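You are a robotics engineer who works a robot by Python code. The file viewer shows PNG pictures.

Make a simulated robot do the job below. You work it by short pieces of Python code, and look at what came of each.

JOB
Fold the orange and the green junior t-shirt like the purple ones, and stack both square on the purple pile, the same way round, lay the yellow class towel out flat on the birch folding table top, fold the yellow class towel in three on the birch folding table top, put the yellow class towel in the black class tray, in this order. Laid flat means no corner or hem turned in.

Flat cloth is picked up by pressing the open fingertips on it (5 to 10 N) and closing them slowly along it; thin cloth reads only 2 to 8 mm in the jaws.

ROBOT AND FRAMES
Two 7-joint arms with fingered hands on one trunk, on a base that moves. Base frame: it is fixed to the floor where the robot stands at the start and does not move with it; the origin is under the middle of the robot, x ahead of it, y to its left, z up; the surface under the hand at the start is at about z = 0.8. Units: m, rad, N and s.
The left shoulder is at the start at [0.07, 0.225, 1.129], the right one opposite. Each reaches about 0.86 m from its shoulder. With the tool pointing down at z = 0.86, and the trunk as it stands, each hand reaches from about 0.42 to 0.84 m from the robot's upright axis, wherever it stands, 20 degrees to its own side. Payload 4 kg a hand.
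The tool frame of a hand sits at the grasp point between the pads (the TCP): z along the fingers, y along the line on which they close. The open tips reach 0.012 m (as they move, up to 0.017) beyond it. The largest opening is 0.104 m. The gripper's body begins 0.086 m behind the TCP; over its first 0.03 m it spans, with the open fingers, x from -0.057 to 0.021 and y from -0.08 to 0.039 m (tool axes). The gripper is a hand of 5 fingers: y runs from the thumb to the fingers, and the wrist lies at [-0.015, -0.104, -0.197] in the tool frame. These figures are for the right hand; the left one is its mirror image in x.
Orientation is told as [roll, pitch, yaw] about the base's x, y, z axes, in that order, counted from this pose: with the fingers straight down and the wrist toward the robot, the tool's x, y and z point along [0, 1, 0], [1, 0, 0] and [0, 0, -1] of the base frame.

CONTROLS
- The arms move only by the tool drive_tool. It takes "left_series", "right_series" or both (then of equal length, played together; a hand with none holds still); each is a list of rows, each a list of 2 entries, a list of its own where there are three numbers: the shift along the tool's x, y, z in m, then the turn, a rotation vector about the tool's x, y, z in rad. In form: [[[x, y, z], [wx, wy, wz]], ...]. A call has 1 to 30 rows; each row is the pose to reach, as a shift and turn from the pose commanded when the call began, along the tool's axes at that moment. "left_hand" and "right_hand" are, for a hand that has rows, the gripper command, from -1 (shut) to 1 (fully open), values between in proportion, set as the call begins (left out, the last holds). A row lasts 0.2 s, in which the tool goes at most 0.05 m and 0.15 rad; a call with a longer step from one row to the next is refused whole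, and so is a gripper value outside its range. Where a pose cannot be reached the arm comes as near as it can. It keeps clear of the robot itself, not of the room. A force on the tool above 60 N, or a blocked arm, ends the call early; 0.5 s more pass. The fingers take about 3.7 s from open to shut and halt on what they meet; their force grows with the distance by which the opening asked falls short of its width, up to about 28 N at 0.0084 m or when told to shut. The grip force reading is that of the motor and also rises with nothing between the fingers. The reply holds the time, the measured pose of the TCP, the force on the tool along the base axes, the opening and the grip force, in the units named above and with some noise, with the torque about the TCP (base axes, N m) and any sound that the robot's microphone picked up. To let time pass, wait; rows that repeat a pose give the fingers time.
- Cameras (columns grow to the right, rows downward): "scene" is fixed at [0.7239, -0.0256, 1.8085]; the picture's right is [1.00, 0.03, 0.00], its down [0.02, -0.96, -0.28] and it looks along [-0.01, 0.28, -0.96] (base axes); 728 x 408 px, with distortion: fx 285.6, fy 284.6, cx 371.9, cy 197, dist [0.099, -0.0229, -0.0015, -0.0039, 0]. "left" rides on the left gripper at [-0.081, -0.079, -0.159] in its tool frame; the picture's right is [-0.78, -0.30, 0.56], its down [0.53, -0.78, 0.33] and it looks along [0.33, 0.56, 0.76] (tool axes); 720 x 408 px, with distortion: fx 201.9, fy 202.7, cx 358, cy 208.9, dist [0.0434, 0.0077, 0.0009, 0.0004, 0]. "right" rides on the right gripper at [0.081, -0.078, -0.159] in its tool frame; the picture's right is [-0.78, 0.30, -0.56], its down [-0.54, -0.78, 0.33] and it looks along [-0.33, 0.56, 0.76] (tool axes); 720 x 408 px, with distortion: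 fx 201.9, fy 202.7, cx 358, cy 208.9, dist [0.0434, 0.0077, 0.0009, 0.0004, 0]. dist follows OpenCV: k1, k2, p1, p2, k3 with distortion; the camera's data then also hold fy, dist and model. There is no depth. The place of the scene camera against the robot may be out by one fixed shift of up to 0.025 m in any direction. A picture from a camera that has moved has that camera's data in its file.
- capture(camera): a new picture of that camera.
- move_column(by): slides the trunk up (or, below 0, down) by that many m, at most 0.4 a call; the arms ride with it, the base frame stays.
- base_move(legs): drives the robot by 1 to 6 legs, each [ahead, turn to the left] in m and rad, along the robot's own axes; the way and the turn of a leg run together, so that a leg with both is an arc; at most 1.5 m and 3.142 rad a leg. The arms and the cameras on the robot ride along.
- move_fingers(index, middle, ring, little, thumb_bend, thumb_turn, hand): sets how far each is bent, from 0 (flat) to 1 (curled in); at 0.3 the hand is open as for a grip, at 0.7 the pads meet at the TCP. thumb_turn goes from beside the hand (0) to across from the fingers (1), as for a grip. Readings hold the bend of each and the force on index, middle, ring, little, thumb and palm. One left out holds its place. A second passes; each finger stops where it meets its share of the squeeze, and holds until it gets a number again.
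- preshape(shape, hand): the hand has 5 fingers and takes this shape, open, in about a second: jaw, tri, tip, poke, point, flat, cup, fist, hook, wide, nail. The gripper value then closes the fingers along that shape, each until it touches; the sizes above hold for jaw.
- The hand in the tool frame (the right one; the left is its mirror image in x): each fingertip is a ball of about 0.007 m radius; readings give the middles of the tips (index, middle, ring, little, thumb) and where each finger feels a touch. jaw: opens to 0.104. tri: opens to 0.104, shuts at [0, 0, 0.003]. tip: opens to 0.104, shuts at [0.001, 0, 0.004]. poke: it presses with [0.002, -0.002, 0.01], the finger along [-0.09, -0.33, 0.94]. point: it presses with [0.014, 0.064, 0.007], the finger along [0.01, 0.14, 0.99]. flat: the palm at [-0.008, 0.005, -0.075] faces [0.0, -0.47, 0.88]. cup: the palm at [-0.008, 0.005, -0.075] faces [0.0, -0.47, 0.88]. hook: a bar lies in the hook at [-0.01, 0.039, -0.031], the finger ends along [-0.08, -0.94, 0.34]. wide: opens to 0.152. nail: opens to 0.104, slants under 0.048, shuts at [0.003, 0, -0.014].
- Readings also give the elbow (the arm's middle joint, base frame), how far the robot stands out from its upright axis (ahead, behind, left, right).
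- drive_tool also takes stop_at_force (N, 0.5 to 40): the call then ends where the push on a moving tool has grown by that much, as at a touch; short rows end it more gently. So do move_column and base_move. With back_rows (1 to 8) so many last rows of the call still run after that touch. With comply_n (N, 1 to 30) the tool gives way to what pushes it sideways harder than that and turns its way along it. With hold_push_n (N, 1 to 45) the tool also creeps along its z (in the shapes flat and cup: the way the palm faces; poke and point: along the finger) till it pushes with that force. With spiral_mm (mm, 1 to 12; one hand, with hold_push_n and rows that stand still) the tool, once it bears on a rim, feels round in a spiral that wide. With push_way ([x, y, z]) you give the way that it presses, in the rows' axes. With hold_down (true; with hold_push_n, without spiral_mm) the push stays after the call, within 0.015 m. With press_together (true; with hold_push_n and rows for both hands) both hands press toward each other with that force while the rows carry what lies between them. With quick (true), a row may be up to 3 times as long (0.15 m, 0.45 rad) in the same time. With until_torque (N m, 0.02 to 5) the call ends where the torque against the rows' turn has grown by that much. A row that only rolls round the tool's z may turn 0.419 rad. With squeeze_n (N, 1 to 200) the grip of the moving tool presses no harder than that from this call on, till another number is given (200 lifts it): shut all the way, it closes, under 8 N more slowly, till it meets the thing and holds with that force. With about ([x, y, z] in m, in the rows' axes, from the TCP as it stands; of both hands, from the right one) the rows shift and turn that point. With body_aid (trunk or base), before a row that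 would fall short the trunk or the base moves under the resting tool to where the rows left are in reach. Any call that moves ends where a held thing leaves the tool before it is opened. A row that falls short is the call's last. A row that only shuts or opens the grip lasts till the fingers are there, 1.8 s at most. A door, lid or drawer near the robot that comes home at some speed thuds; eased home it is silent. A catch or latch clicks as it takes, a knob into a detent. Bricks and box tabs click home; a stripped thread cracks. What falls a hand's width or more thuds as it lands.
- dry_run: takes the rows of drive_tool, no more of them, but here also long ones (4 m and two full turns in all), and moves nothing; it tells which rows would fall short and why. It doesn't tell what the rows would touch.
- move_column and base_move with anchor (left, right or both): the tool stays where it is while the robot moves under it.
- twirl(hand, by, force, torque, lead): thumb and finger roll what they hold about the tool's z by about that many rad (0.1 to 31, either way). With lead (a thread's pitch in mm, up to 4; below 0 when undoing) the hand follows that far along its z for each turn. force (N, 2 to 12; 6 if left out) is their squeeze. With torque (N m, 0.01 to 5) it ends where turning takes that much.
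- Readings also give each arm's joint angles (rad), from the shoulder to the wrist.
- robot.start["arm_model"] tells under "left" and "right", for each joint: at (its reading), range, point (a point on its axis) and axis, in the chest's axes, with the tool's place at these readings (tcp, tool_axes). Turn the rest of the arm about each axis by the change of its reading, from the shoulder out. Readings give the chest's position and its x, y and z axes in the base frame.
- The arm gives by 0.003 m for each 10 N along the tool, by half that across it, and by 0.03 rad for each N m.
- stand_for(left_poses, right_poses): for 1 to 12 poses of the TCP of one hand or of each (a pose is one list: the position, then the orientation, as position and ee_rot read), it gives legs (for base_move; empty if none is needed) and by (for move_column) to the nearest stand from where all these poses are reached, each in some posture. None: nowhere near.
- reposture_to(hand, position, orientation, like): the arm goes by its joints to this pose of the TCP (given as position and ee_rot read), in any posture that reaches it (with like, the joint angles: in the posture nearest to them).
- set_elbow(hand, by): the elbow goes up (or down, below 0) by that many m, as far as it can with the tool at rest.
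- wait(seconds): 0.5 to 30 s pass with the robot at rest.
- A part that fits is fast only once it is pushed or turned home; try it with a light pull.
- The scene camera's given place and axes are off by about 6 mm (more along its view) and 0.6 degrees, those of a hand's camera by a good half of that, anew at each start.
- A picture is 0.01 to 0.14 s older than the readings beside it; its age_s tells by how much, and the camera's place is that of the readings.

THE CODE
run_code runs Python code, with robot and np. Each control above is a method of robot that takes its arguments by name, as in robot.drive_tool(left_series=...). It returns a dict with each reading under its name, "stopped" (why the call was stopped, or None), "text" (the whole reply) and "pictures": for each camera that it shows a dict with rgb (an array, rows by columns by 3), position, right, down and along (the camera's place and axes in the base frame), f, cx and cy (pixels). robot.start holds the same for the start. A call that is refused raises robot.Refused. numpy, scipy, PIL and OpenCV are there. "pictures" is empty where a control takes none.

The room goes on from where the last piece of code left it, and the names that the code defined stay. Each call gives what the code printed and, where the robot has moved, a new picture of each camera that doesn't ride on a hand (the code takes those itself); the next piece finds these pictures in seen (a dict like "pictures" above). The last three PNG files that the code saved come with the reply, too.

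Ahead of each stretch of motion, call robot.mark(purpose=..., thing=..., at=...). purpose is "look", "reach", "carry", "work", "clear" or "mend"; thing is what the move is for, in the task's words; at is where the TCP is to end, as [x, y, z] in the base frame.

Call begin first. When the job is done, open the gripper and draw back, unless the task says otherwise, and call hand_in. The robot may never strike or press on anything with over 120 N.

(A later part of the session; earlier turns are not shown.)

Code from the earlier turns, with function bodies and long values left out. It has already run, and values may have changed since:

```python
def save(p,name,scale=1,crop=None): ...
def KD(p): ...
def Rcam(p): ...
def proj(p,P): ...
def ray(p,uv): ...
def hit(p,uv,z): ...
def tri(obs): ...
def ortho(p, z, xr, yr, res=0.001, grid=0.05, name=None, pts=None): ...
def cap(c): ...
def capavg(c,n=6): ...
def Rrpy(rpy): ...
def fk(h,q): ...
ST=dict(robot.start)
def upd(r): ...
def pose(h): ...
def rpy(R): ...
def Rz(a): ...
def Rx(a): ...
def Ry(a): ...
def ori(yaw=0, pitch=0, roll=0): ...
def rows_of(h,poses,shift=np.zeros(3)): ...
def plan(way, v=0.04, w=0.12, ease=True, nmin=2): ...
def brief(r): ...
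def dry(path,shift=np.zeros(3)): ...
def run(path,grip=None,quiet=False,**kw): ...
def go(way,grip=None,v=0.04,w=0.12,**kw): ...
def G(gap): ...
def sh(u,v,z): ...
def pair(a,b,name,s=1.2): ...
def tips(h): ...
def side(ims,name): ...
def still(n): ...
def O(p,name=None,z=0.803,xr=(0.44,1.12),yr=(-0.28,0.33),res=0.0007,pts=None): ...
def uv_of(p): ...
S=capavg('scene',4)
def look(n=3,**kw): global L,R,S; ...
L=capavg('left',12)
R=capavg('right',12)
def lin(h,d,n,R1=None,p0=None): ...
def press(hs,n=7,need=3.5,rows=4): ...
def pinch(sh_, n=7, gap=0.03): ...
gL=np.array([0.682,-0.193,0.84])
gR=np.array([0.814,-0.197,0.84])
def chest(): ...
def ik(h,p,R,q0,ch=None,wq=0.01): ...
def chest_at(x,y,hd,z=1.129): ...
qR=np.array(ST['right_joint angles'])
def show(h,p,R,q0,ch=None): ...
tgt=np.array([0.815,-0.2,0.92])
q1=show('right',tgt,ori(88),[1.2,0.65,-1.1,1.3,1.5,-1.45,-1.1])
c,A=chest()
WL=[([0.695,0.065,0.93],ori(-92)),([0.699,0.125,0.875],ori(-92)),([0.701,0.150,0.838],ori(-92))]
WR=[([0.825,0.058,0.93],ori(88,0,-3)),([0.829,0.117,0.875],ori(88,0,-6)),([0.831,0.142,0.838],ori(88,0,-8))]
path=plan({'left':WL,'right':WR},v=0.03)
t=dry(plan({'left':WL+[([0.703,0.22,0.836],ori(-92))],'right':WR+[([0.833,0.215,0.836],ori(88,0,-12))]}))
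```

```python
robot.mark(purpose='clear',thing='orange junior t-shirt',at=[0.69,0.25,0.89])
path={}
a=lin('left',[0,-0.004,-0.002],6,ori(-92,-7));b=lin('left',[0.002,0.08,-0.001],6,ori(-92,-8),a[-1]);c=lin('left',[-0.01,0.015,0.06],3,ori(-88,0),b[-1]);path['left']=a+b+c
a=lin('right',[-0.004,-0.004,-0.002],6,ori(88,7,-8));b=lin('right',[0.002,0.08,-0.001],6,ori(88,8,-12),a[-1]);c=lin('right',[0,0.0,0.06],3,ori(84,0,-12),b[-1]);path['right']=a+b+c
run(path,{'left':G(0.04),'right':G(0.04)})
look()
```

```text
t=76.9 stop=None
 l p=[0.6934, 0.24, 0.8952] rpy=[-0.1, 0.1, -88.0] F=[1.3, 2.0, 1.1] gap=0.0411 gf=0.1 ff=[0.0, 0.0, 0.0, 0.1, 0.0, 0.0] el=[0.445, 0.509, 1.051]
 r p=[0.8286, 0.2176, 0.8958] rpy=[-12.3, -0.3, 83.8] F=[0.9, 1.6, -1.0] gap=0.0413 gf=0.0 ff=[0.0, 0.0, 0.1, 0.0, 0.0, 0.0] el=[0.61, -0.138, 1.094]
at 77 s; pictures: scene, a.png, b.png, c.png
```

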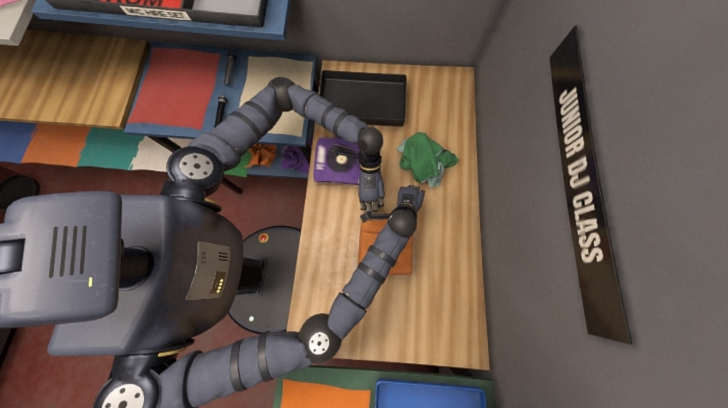

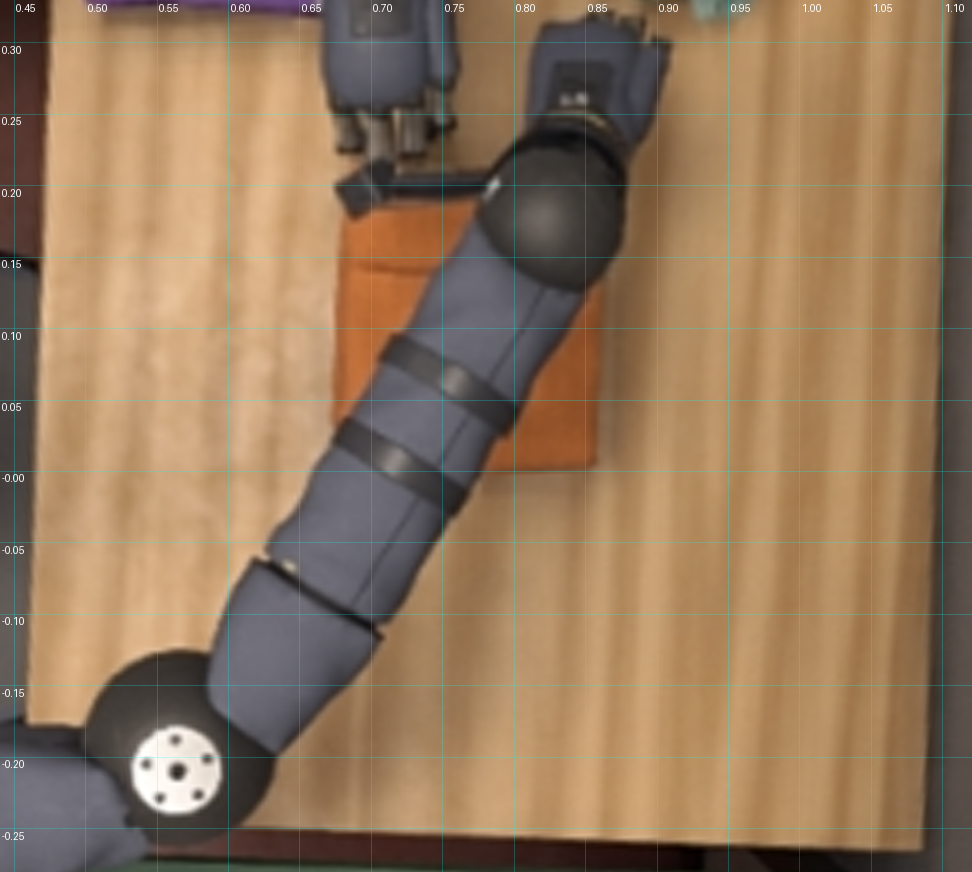

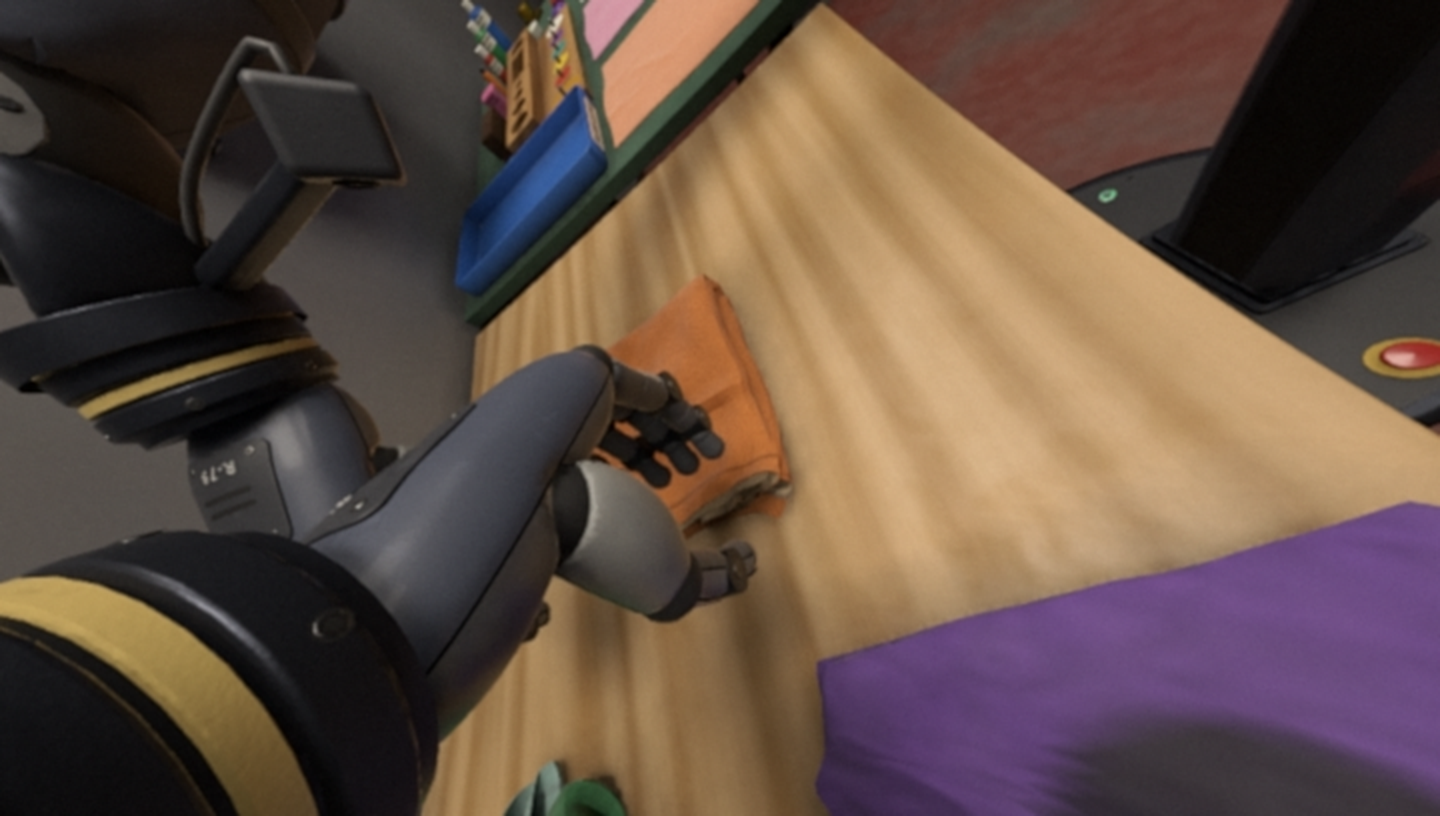

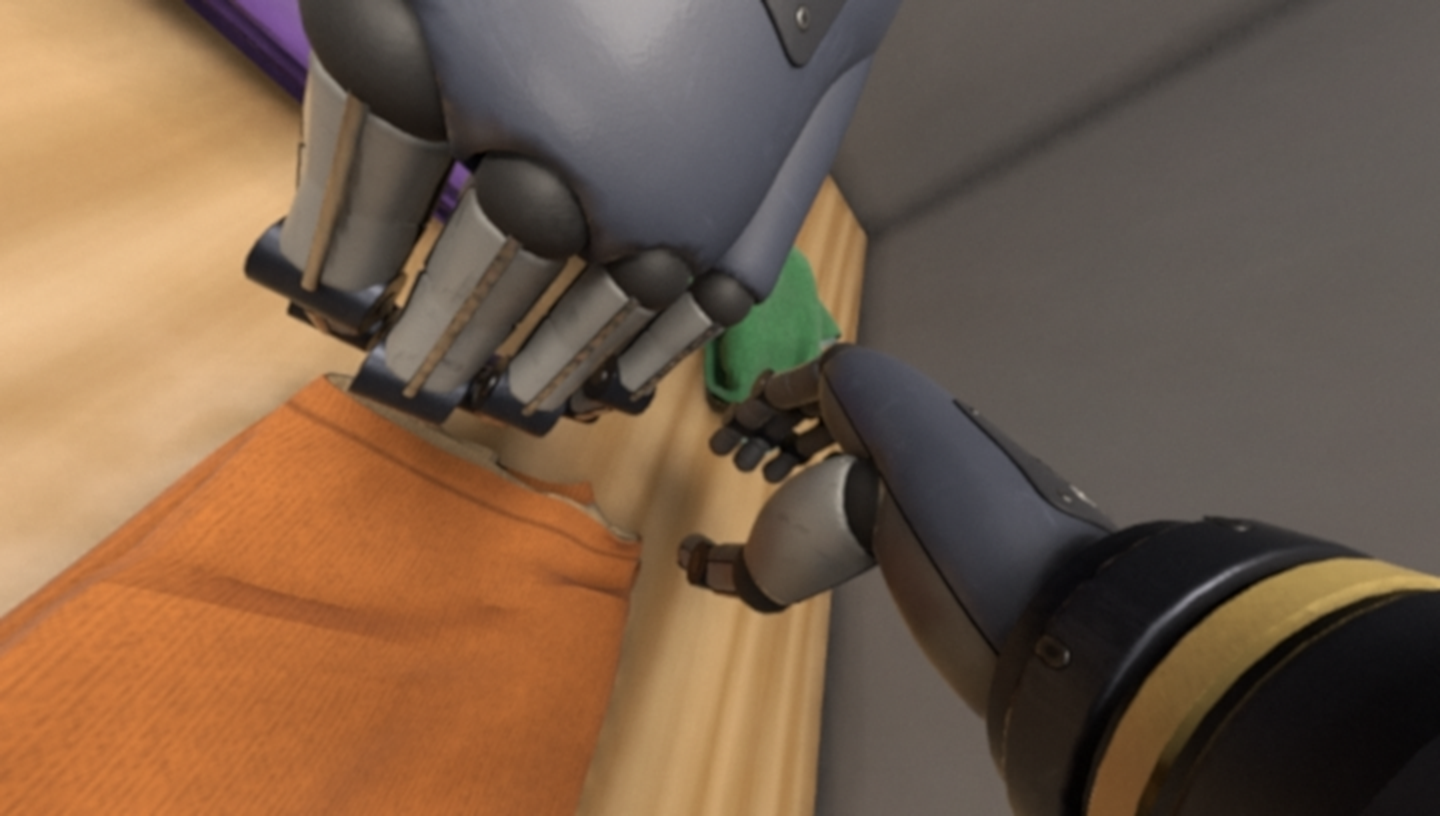

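```python
def orp(yaw=0,pitch=0,roll=0): return ori(yaw,pitch,roll)
# roll>0: fingers point toward tool's left (+y at yaw 0)
print(ori(0,0,20)[:,2],ori(0,55,20)[:,2],ori(0,55,20)[:,1])
def to_now(p,R,base):
    # pose as seen from a future base (x,y,heading deg), expressed for the present stand
    bx,by,bh=ST['robot x, y, heading'];c=np.array(ST['chest position'])
    Rn=Rz(np.degrees(bh))@Rz(base[2]).T
    return Rn@(np.array(p,float)-[base[0],base[1],0])+[c[0],c[1],0],Rn@R
def dryb(way):
    # way: {hand:[(p,R,base)]}
    return dry(plan({h:[to_now(*w) for w in way[h]] for h in way},v=0.06,w=0.2))
B0=(0.22,0,0)
for B1 in [(0.0,0,0),(-0.05,0,0)]:
  for B2 in [(0.12,0.02,28)]:
    dx=B0[0]-B1[0]
    wl=[([0.767,0.087,0.86],ori(-92),B0),([0.767,0.087,0.82],ori(-92),B0),([0.54+dx,0.03,0.82],ori(-2),B0),([0.5,0.1,0.89],ori(-2,20,-10),B1),([0.40,0.1,0.81],ori(-2,55,-20),B1),([0.448,0.1,0.805],ori(-2,55,-20),B1),([0.52,0.1,1.06],ori(-2,15,-20),B1)]
    wr=[([0.8,-0.05,0.9],ori(45),B0),([0.75,-0.2,0.9],ori(10),B0),([0.7,-0.2,0.9],ori(0,20,10),B0),([0.47,-0.1,0.89],ori(-2,20,10),B1),([0.40,-0.04,0.81],ori(-2,55,20),B1),([0.448,-0.04,0.805],ori(-2,55,20),B1),([0.52,-0.04,1.06],ori(-2,15,20),B1)]
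    print(B1,dryb({'left':wl,'right':wr}))
    wl+=[([0.50,0.478,1.05],ori(-2,10,-20),B2),([0.68,0.474,0.86],ori(-2,-5,-20),B2),([0.73,0.474,0.86],ori(-2,-5,-20),B2)]
    wr+=[([0.50,0.338,1.05],ori(-2,10,20),B2),([0.68,0.334,0.86],ori(-2,-5,20),B2),([0.73,0.334,0.86],ori(-2,-5,20),B2)]
    print(B1,B2,dryb({'left':wl,'right':wr}))
```

```text
[ 0.          0.34202014 -0.93969262] [ 0.76975113  0.34202014 -0.53898554] [0.57357644 0.         0.81915204]
(0.0, 0, 0) every row is in reach
left fingertips at the last pose, as now bent (base frame): [[0.77, 0.093, 1.066], [0.772, 0.109, 1.06], [0.773, 0.125, 1.058], [0.775, 0.144, 1.065], [0.717, 0.1, 1.05]]
right fingertips at the last pose, as now bent (base frame): [[0.771, -0.034, 1.066], [0.772, -0.05, 1.061], [0.773, -0.067, 1.058], [0.772, -0.086, 1.064], [0.718, -0.038, 1.05]]
(0.0, 0, 0) (0.12, 0.02, 28) left hand would fall short: row 30 (row 30: the arm is stretched; short by 0.011 m and 0.0 rad; no clear posture reaches the last pose from here; it does with the base 0.1 m ahead and 0.0 to the left and the trunk moved by -0.15; with body_aid the robot looks for a place from which the rows are in reach)
left fingertips at the last pose, as now bent (base frame): [[0.995, 0.096, 0.857], [1.003, 0.11, 0.851], [1.011, 0.124, 0.849], [1.024, 0.139, 0.855], [0.951, 0.128, 0.86]]
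right fingertips at the last pose, as now bent (base frame): [[0.937, -0.016, 0.856], [0.928, -0.03, 0.851], [0.921, -0.045, 0.848], [0.913, -0.062, 0.854], [0.886, 0.006, 0.859]]
(-0.05, 0, 0) every row is in reach
left fingertips at the last pose, as now bent (base frame): [[0.82, 0.093, 1.066], [0.822, 0.109, 1.06], [0.823, 0.125, 1.058], [0.825, 0.144, 1.065], [0.767, 0.1, 1.05]]
right fingertips at the last pose, as now bent (base frame): [[0.821, -0.034, 1.065], [0.822, -0.05, 1.061], [0.823, -0.067, 1.058], [0.822, -0.086, 1.064], [0.768, -0.038, 1.05]]
(-0.05, 0, 0) (0.12, 0.02, 28) left hand would fall short: row 30 (row 30: joint 4 at its end (1 is at the shoulder); short by 0.011 m and 0.0 rad; no clear posture reaches the last pose from here; it does with the base 0.1 m ahead and 0.0 to the left and the trunk moved by -0.15; with body_aid the robot looks for a place from which the rows are in reach)
left fingertips at the last pose, as now bent (base frame): [[0.995, 0.096, 0.857], [1.003, 0.11, 0.851], [1.011, 0.124, 0.849], [1.024, 0.139, 0.855], [0.951, 0.128, 0.86]]
right fingertips at the last pose, as now bent (base frame): [[0.937, -0.016, 0.856], [0.928, -0.03, 0.851], [0.921, -0.045, 0.848], [0.913, -0.062, 0.854], [0.886, 0.006, 0.859]]
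at 77 s; pictures: scene
```

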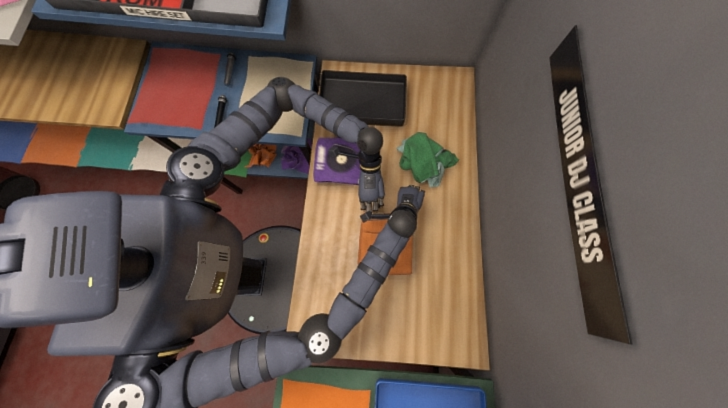

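```python
robot.mark(purpose='reach',thing='orange junior t-shirt',at=[0.767,0.09,0.825])
way={'right':[([0.83,0.05,0.91],ori(60,0,-5)),([0.79,-0.12,0.915],ori(25)),([0.73,-0.2,0.91],ori(0,15,10))],
     'left':[([0.71,0.21,0.895],ori(-90)),([0.755,0.12,0.875],ori(-92)),([0.767,0.092,0.838],ori(-92))]}
path=plan(way);t=dry(path);print(t)
assert 'every row' in t
run(path,{'left':G(0.09),'right':G(0.08)})
S1=capavg('scene',3)
press(['left'],n=3.5,need=2.5)
look()
side([O(S1,xr=(0.6,0.95),yr=(-0.1,0.3),z=0.812,res=0.0006),O(L,xr=(0.6,0.95),yr=(-0.1,0.3),z=0.812,res=0.0006,pts=tips('left'))],'a.png')
```

```text
every row is in reach
left fingertips at the last pose, as now bent (base frame): [[0.761, 0.065, 0.834], [0.778, 0.065, 0.834], [0.794, 0.064, 0.838], [0.81, 0.061, 0.85], [0.769, 0.12, 0.835]]
right fingertips at the last pose, as now bent (base frame): [[0.758, -0.194, 0.914], [0.759, -0.211, 0.912], [0.76, -0.228, 0.913], [0.758, -0.245, 0.922], [0.705, -0.2, 0.9]]
t=80.5 stop=None
 l p=[0.7681, 0.0923, 0.8379] rpy=[0.0, 0.0, -91.7] F=[1.1, 0.7, 0.8] gap=0.0897 gf=0.1 ff=[0.0, 0.0, 0.0, 0.1, 0.0, 0.0] el=[0.55, 0.397, 1.011]
 r p=[0.7312, -0.2006, 0.9102] rpy=[10.3, -14.8, 0.0] F=[1.2, 2.7, 0.3] gap=0.0777 gf=0.0 ff=[0.0, 0.0, 0.0, 0.1, 0.1, 0.1] el=[0.434, -0.523, 1.095]
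t=83.7 stop=None
 l p=[0.7672, 0.0919, 0.828] rpy=[0.0, 0.0, -91.7] F=[1.3, 0.3, 1.0] gap=0.0897 gf=0.1 ff=[0.0, 0.0, 0.0, 0.0, 0.0, 0.0] el=[0.549, 0.396, 1.006]
 r p=[0.7314, -0.2006, 0.9102] rpy=[10.2, -14.7, 0.1] F=[1.2, 2.7, 0.3] gap=0.0777 gf=0.0 ff=[0.1, 0.0, 0.0, 0.0, 0.0, 0.0] el=[0.434, -0.522, 1.095]
at 84 s; pictures: scene, b.png, c.png, a.png
```

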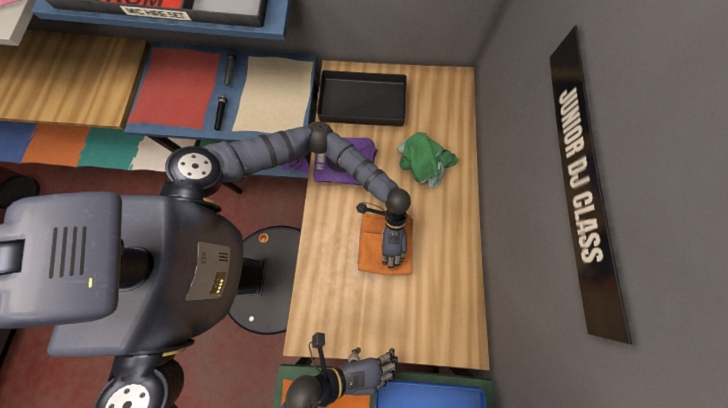

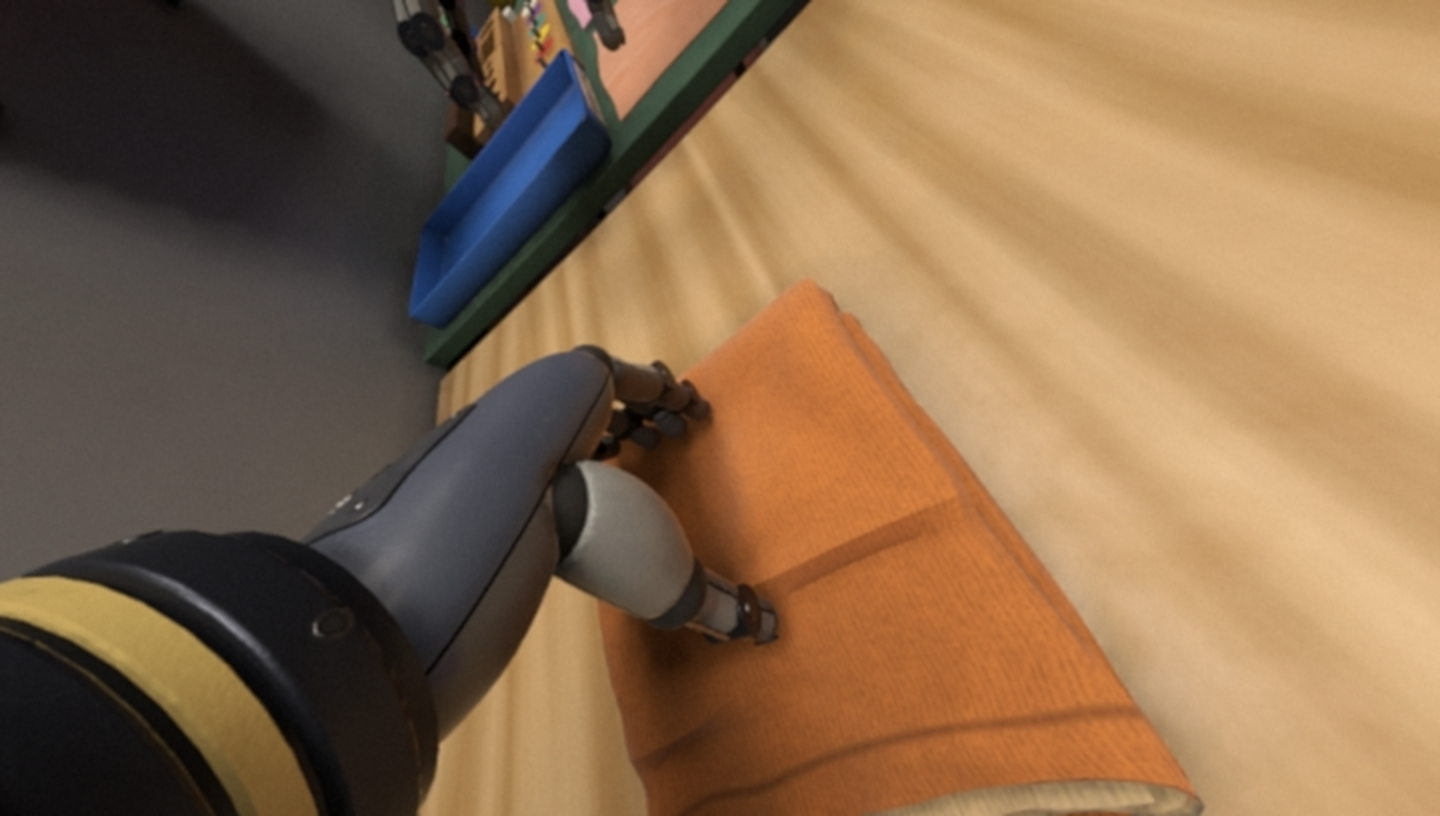

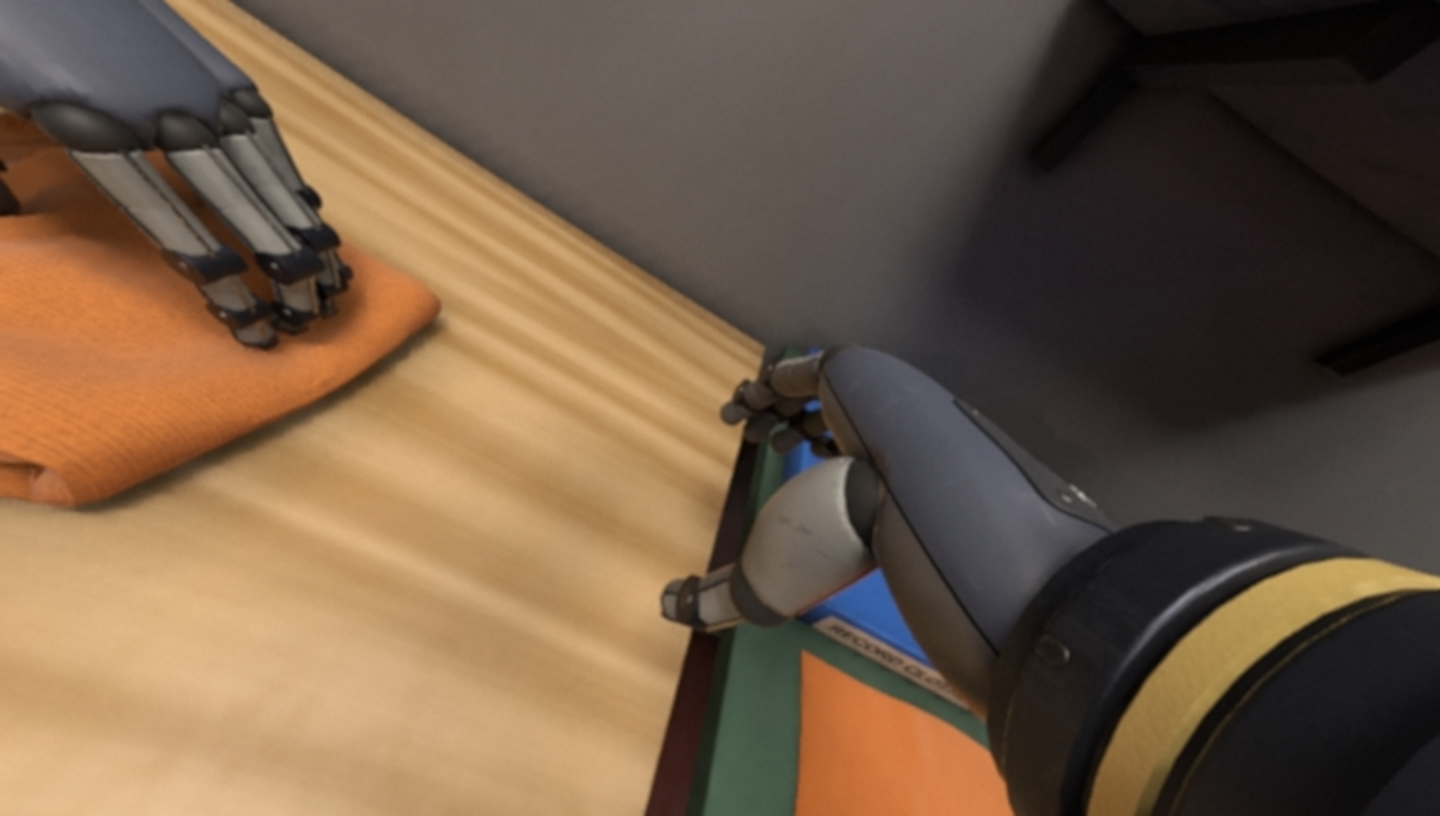

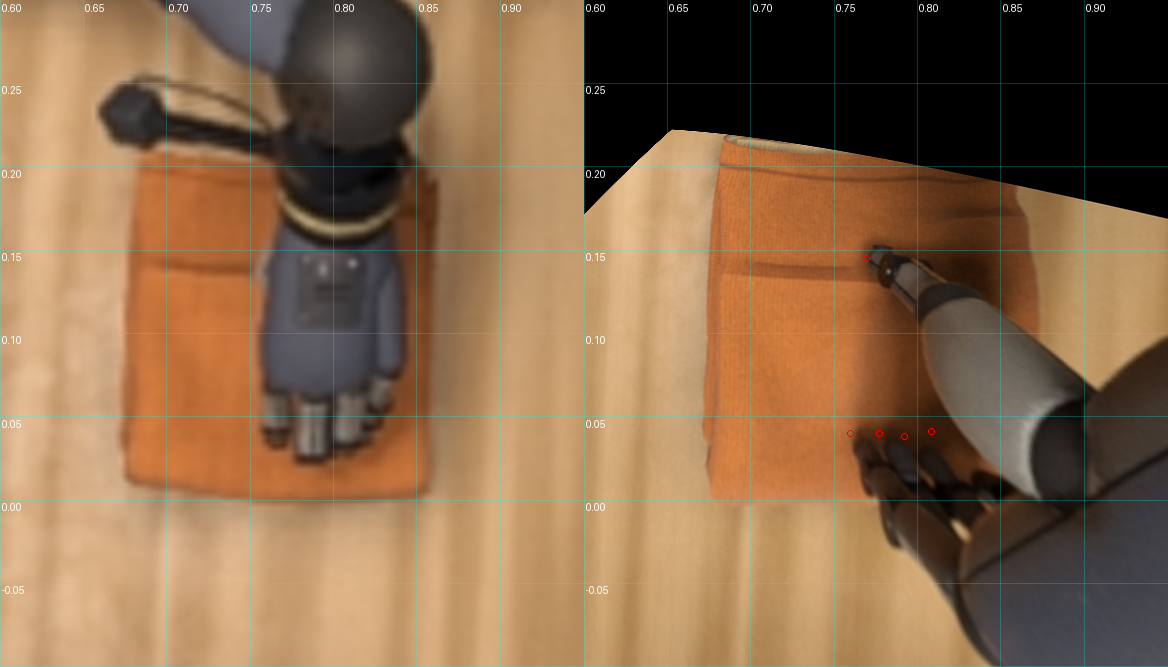

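```python
robot.mark(purpose='carry',thing='orange junior t-shirt',at=[0.536,0.03,0.819])
go({'left':[([0.767,0.092,0.819],ori(-92))]})
go({'left':[([0.74,0.03,0.819],ori(-2))]},w=0.11)
look()
for B1 in [(0.04,0,0),(0.08,0,0),(0.12,0,0)]:
    wl=[([0.5,0.1,0.89],ori(-2,20,-10),B1),([0.40,0.1,0.81],ori(-2,55,-20),B1),([0.448,0.1,0.805],ori(-2,55,-20),B1),([0.52,0.1,1.06],ori(-2,15,-20),B1)]
    wr=[([0.47,-0.1,0.89],ori(-2,20,10),B1),([0.40,-0.04,0.81],ori(-2,55,20),B1),([0.448,-0.04,0.805],ori(-2,55,20),B1),([0.52,-0.04,1.06],ori(-2,15,20),B1)]
    print(B1,[l for l in dryb({'left':wl,'right':wr}).split('\n') if 'fingertips' not in l])
```

```text
t=84.9 stop=None
 l p=[0.7676, 0.092, 0.8196] rpy=[0.0, 0.0, -92.2] F=[0.0, 1.3, 3.6] gap=0.0897 gf=0.0 ff=[0.0, 0.0, 0.0, 0.0, 0.0, 0.0] el=[0.548, 0.394, 1.002]
 r p=[0.7313, -0.2007, 0.9103] rpy=[10.2, -14.7, 0.1] F=[1.2, 2.8, 0.4] gap=0.0777 gf=0.0 ff=[0.0, 0.0, 0.0, 0.1, 0.0, 0.0] el=[0.434, -0.522, 1.095]
t=88.7 stop=None
 l p=[0.7395, 0.0306, 0.8191] rpy=[-0.3, -0.1, -2.1] F=[1.3, 1.7, 2.6] gap=0.0837 gf=0.9 ff=[0.0, 0.1, 0.0, 0.0, 0.0, 0.0] el=[0.546, 0.341, 0.949]
 r p=[0.7314, -0.2007, 0.9101] rpy=[10.2, -14.7, 0.1] F=[1.6, 2.3, -0.1] gap=0.0777 gf=0.0 ff=[0.0, 0.1, 0.1, 0.0, 0.1, 0.1] el=[0.434, -0.522, 1.095]
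(0.04, 0, 0) ['left hand would fall short: row 7, 8 (row 7: joint 4 at its end (1 is at the shoulder); short by 0.018 m and 0.07 rad; another posture of the arm reaches the last pose; with body_aid the robot looks for a place from which the rows are in reach)', 'right hand would fall short: row 5, 6, 7, 8, 9 (row 5: joint 4 at its end (1 is at the shoulder); short by 0.013 m and 0.017 rad; another posture of the arm reaches the last pose; with body_aid the robot looks for a place from which the rows are in reach)']
(0.08, 0, 0) ['left hand would fall short: row 6, 7, 8, 9, 10, 11, 12, 13, 14, 19, 20, 21, 22, 23 (row 6: joint 4 at its end (1 is at the shoulder); short by 0.014 m and 0.052 rad; another posture of the arm reaches the last pose; with body_aid the robot looks for a place from which the rows are in reach)', 'right hand would fall short: row 4, 5, 6, 7, 8, 9, 10, 11, 12, 13, 14, 15, 20, 21, 22, 23 (row 4: joint 4 at its end (1 is at the shoulder); short by 0.032 m and 0.017 rad; another posture of the arm reaches the last pose; with body_aid the robot looks for a place from which the rows are in reach)']
(0.12, 0, 0) ['left hand would fall short: row 6, 7, 8, 9, 10, 11, 12, 13, 14, 15, 16, 17, 18, 19, 20, 21, 22, 23, 24 (row 6: joint 4 at its end (1 is at the shoulder); short by 0.022 m and 0.07 rad; the last pose is in reach with the trunk moved by -0.1 m; with body_aid the robot looks for a place from which the rows are in reach)', 'right hand would fall short: row 3, 4, 5, 6, 7, 8, 9, 10, 11, 12, 13, 14, 15, 16, 17, 18, 19, 20, 21, 22, 23, 24 (row 3: joint 4 at its end (1 is at the shoulder); short by 0.012 m and 0.0 rad; the last pose is in reach with the trunk moved by -0.05 m; with body_aid the robot looks for a place from which the rows are in reach)']
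at 89 s; pictures: scene, a.png, b.png, c.png
```

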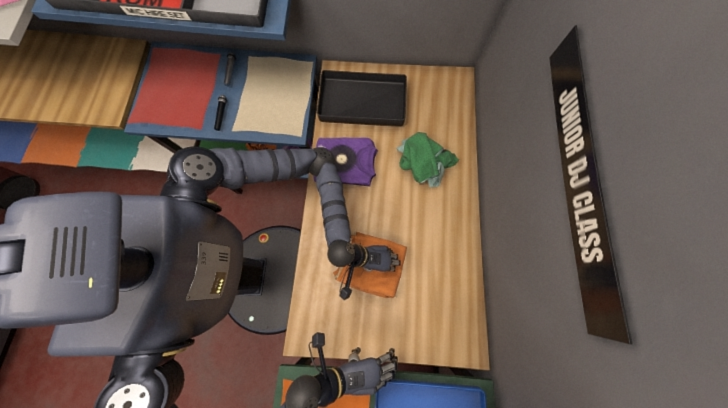

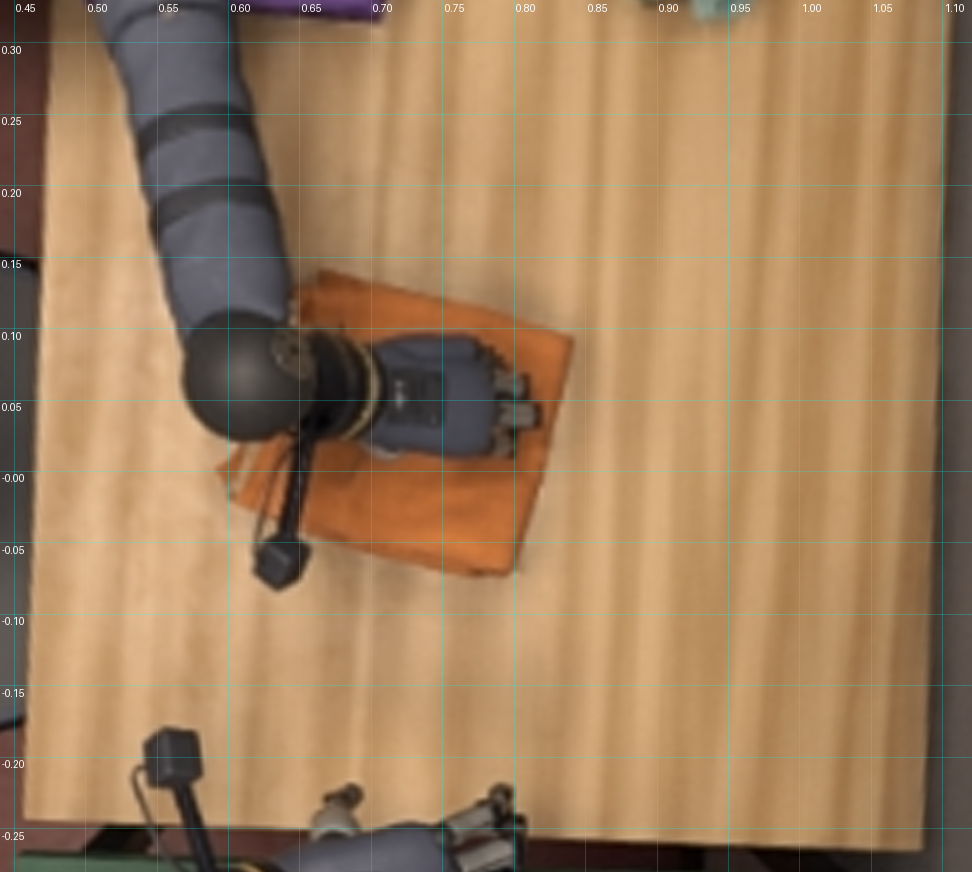

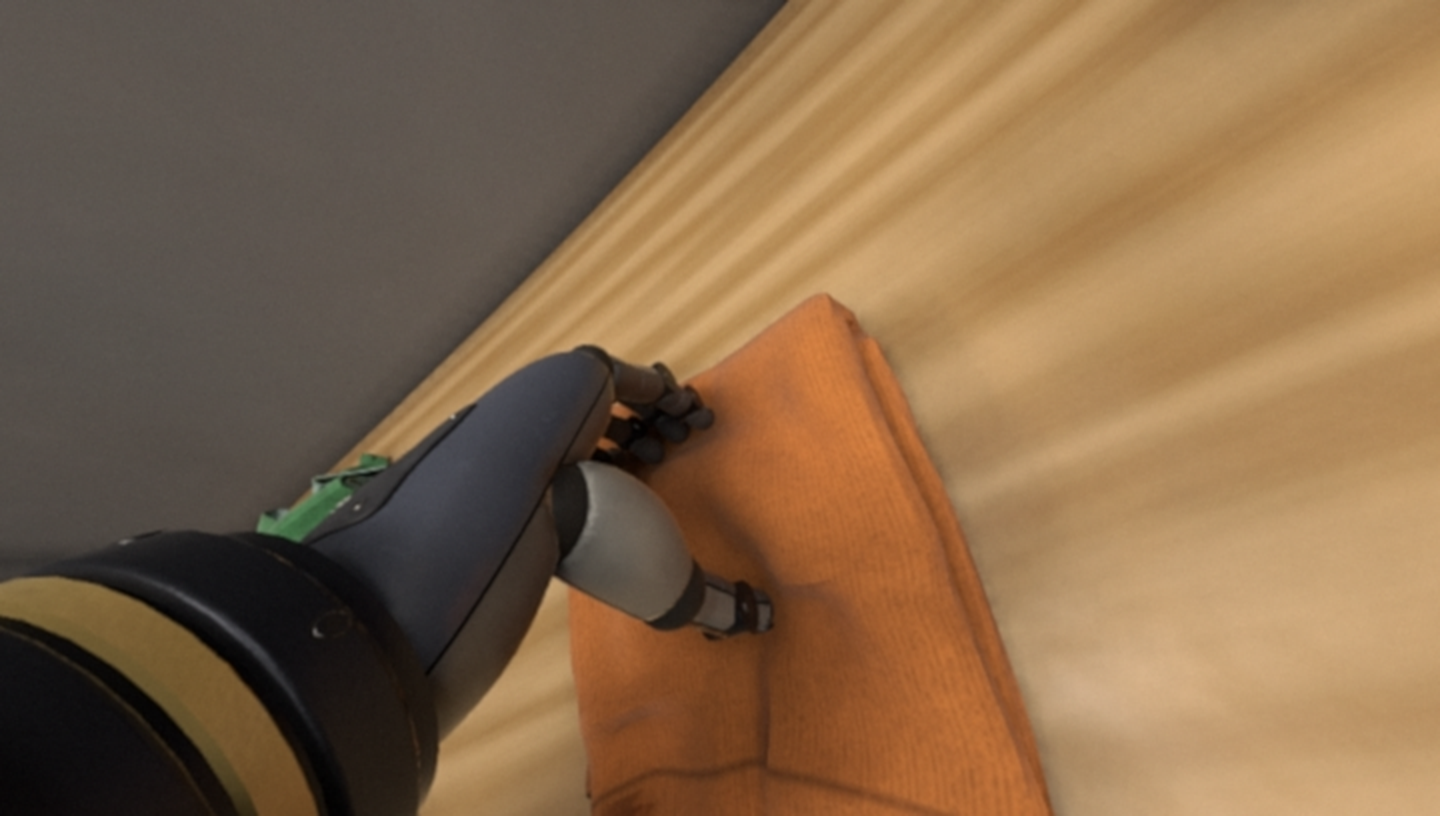

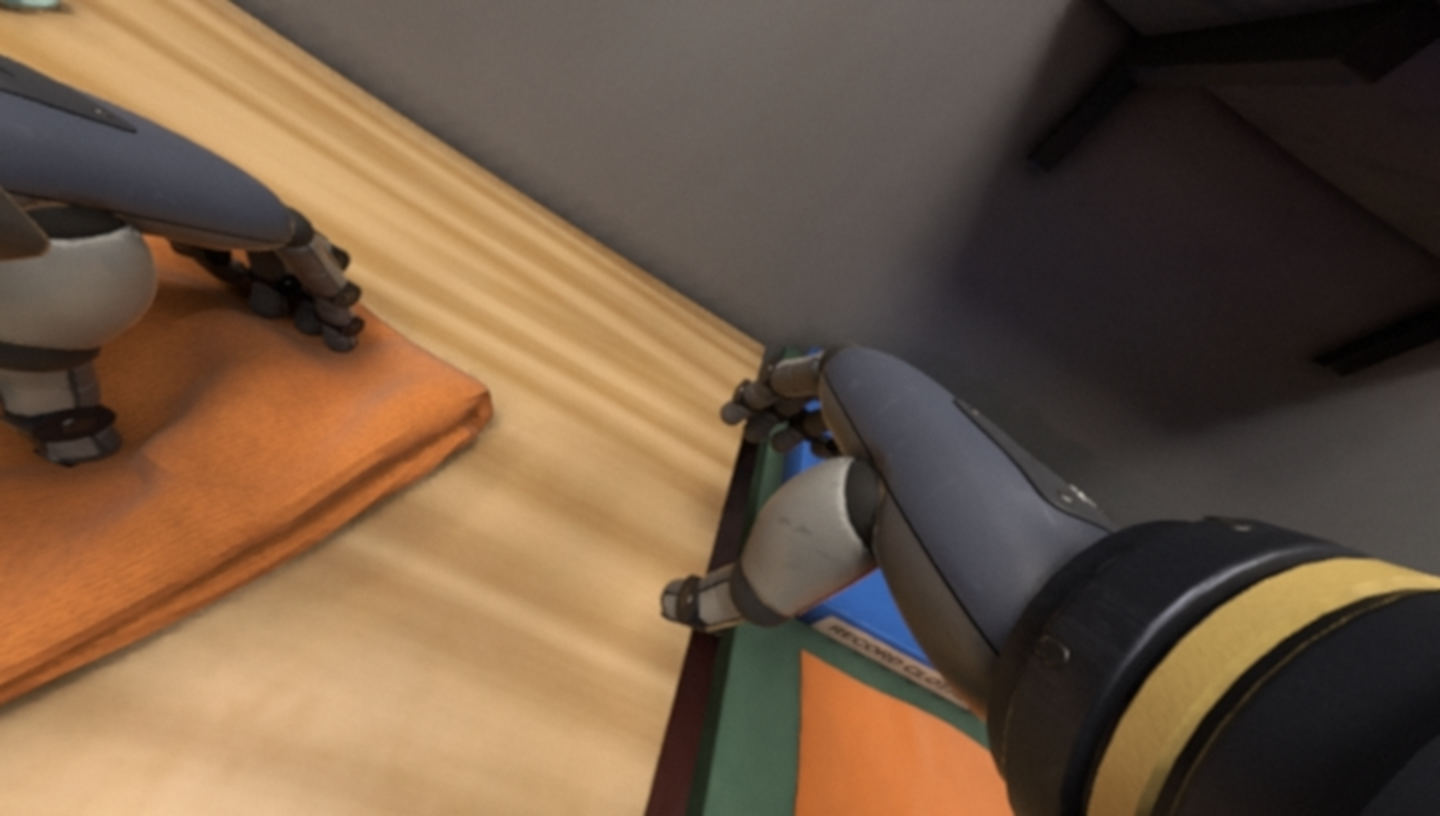

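```python
go({'left':[([0.755,0.034,0.8185],ori(10))]},w=0.08,quiet=True)
r=upd(robot.base_move(legs=[[-0.22,0]]));brief(r);print(r['robot x, y, heading'],r['chest position'])
look()
```

```text
t=92.3 stop=None
 l p=[0.5329, 0.0356, 0.8189] rpy=[0.0, 0.0, 10.0] F=[2.1, 0.8, 1.5] gap=0.0835 gf=0.3 ff=[0.0, 0.1, 0.0, 0.0, 0.0, 0.1] el=[0.33, 0.318, 0.945]
 r p=[0.5099, -0.1988, 0.9107] rpy=[10.2, -14.8, 0.3] F=[0.1, 0.8, 2.1] gap=0.0777 gf=0.1 ff=[0.0, 0.1, 0.0, 0.1, 0.0, 0.1] el=[0.214, -0.522, 1.095]
[0.0005, 0.0031, 0.003] [0.001, -0.0004, 1.1279]
at 93 s; pictures: scene, a.png, b.png, c.png
```

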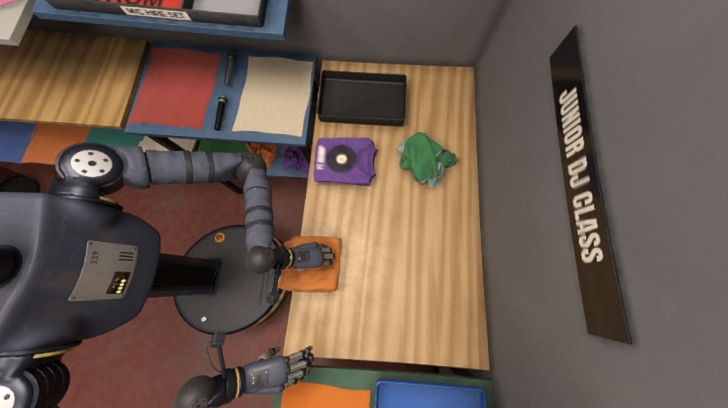

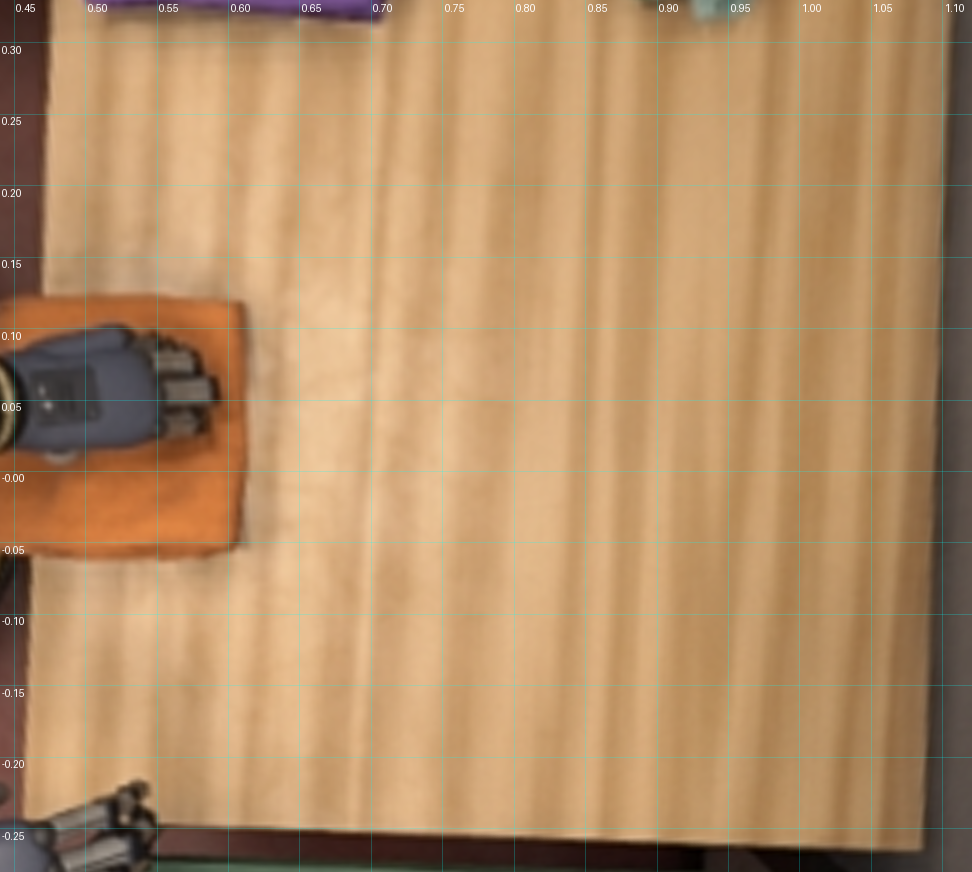

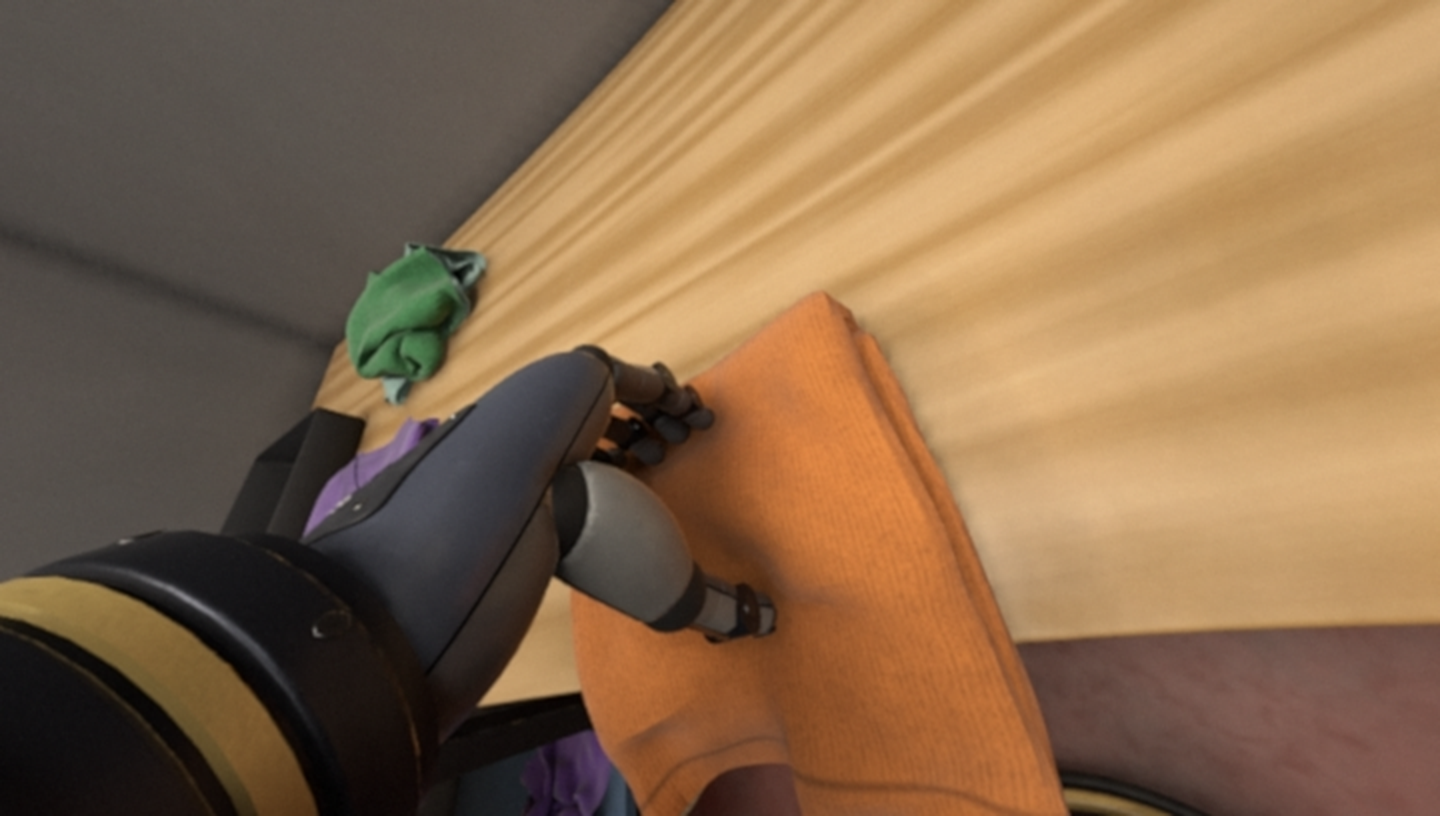

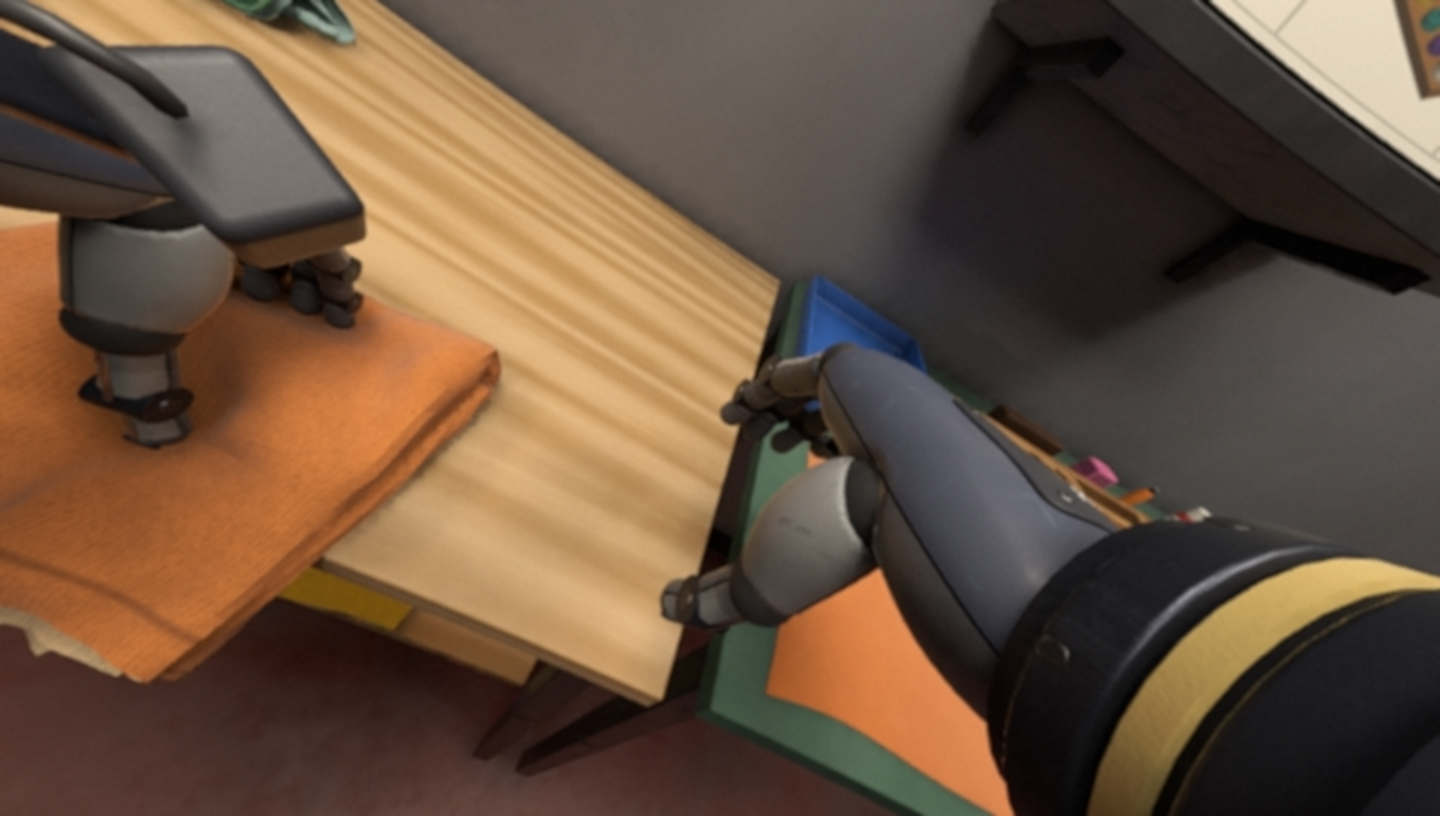

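```python
Rtow=R
O(S,'a.png',xr=(0.3,0.7),yr=(-0.15,0.2),z=0.812,res=0.0005)
oL=ori(-1,55,-20);oR=ori(-1,55,20)
way={'left':[([0.53,0.04,0.85],ori(8,5)),([0.47,0.085,0.89],ori(2,25,-10)),([0.395,0.103,0.865],ori(-1,48,-18)),([0.378,0.103,0.825],oL)],
     'right':[([0.49,-0.17,0.91],ori(0,20,12)),([0.45,-0.10,0.90],ori(0,32,16)),([0.395,-0.045,0.865],ori(-1,48,19)),([0.378,-0.04,0.825],oR)]}
path=plan(way);t=dry(path);print(t)
```

```text
every row is in reach
left fingertips at the last pose, as now bent (base frame): [[0.407, 0.095, 0.861], [0.412, 0.112, 0.859], [0.411, 0.128, 0.854], [0.407, 0.147, 0.858], [0.352, 0.103, 0.782]]
right fingertips at the last pose, as now bent (base frame): [[0.407, -0.033, 0.862], [0.411, -0.05, 0.859], [0.413, -0.067, 0.858], [0.406, -0.086, 0.864], [0.353, -0.039, 0.784]]
at 93 s; pictures: scene, a.png
```

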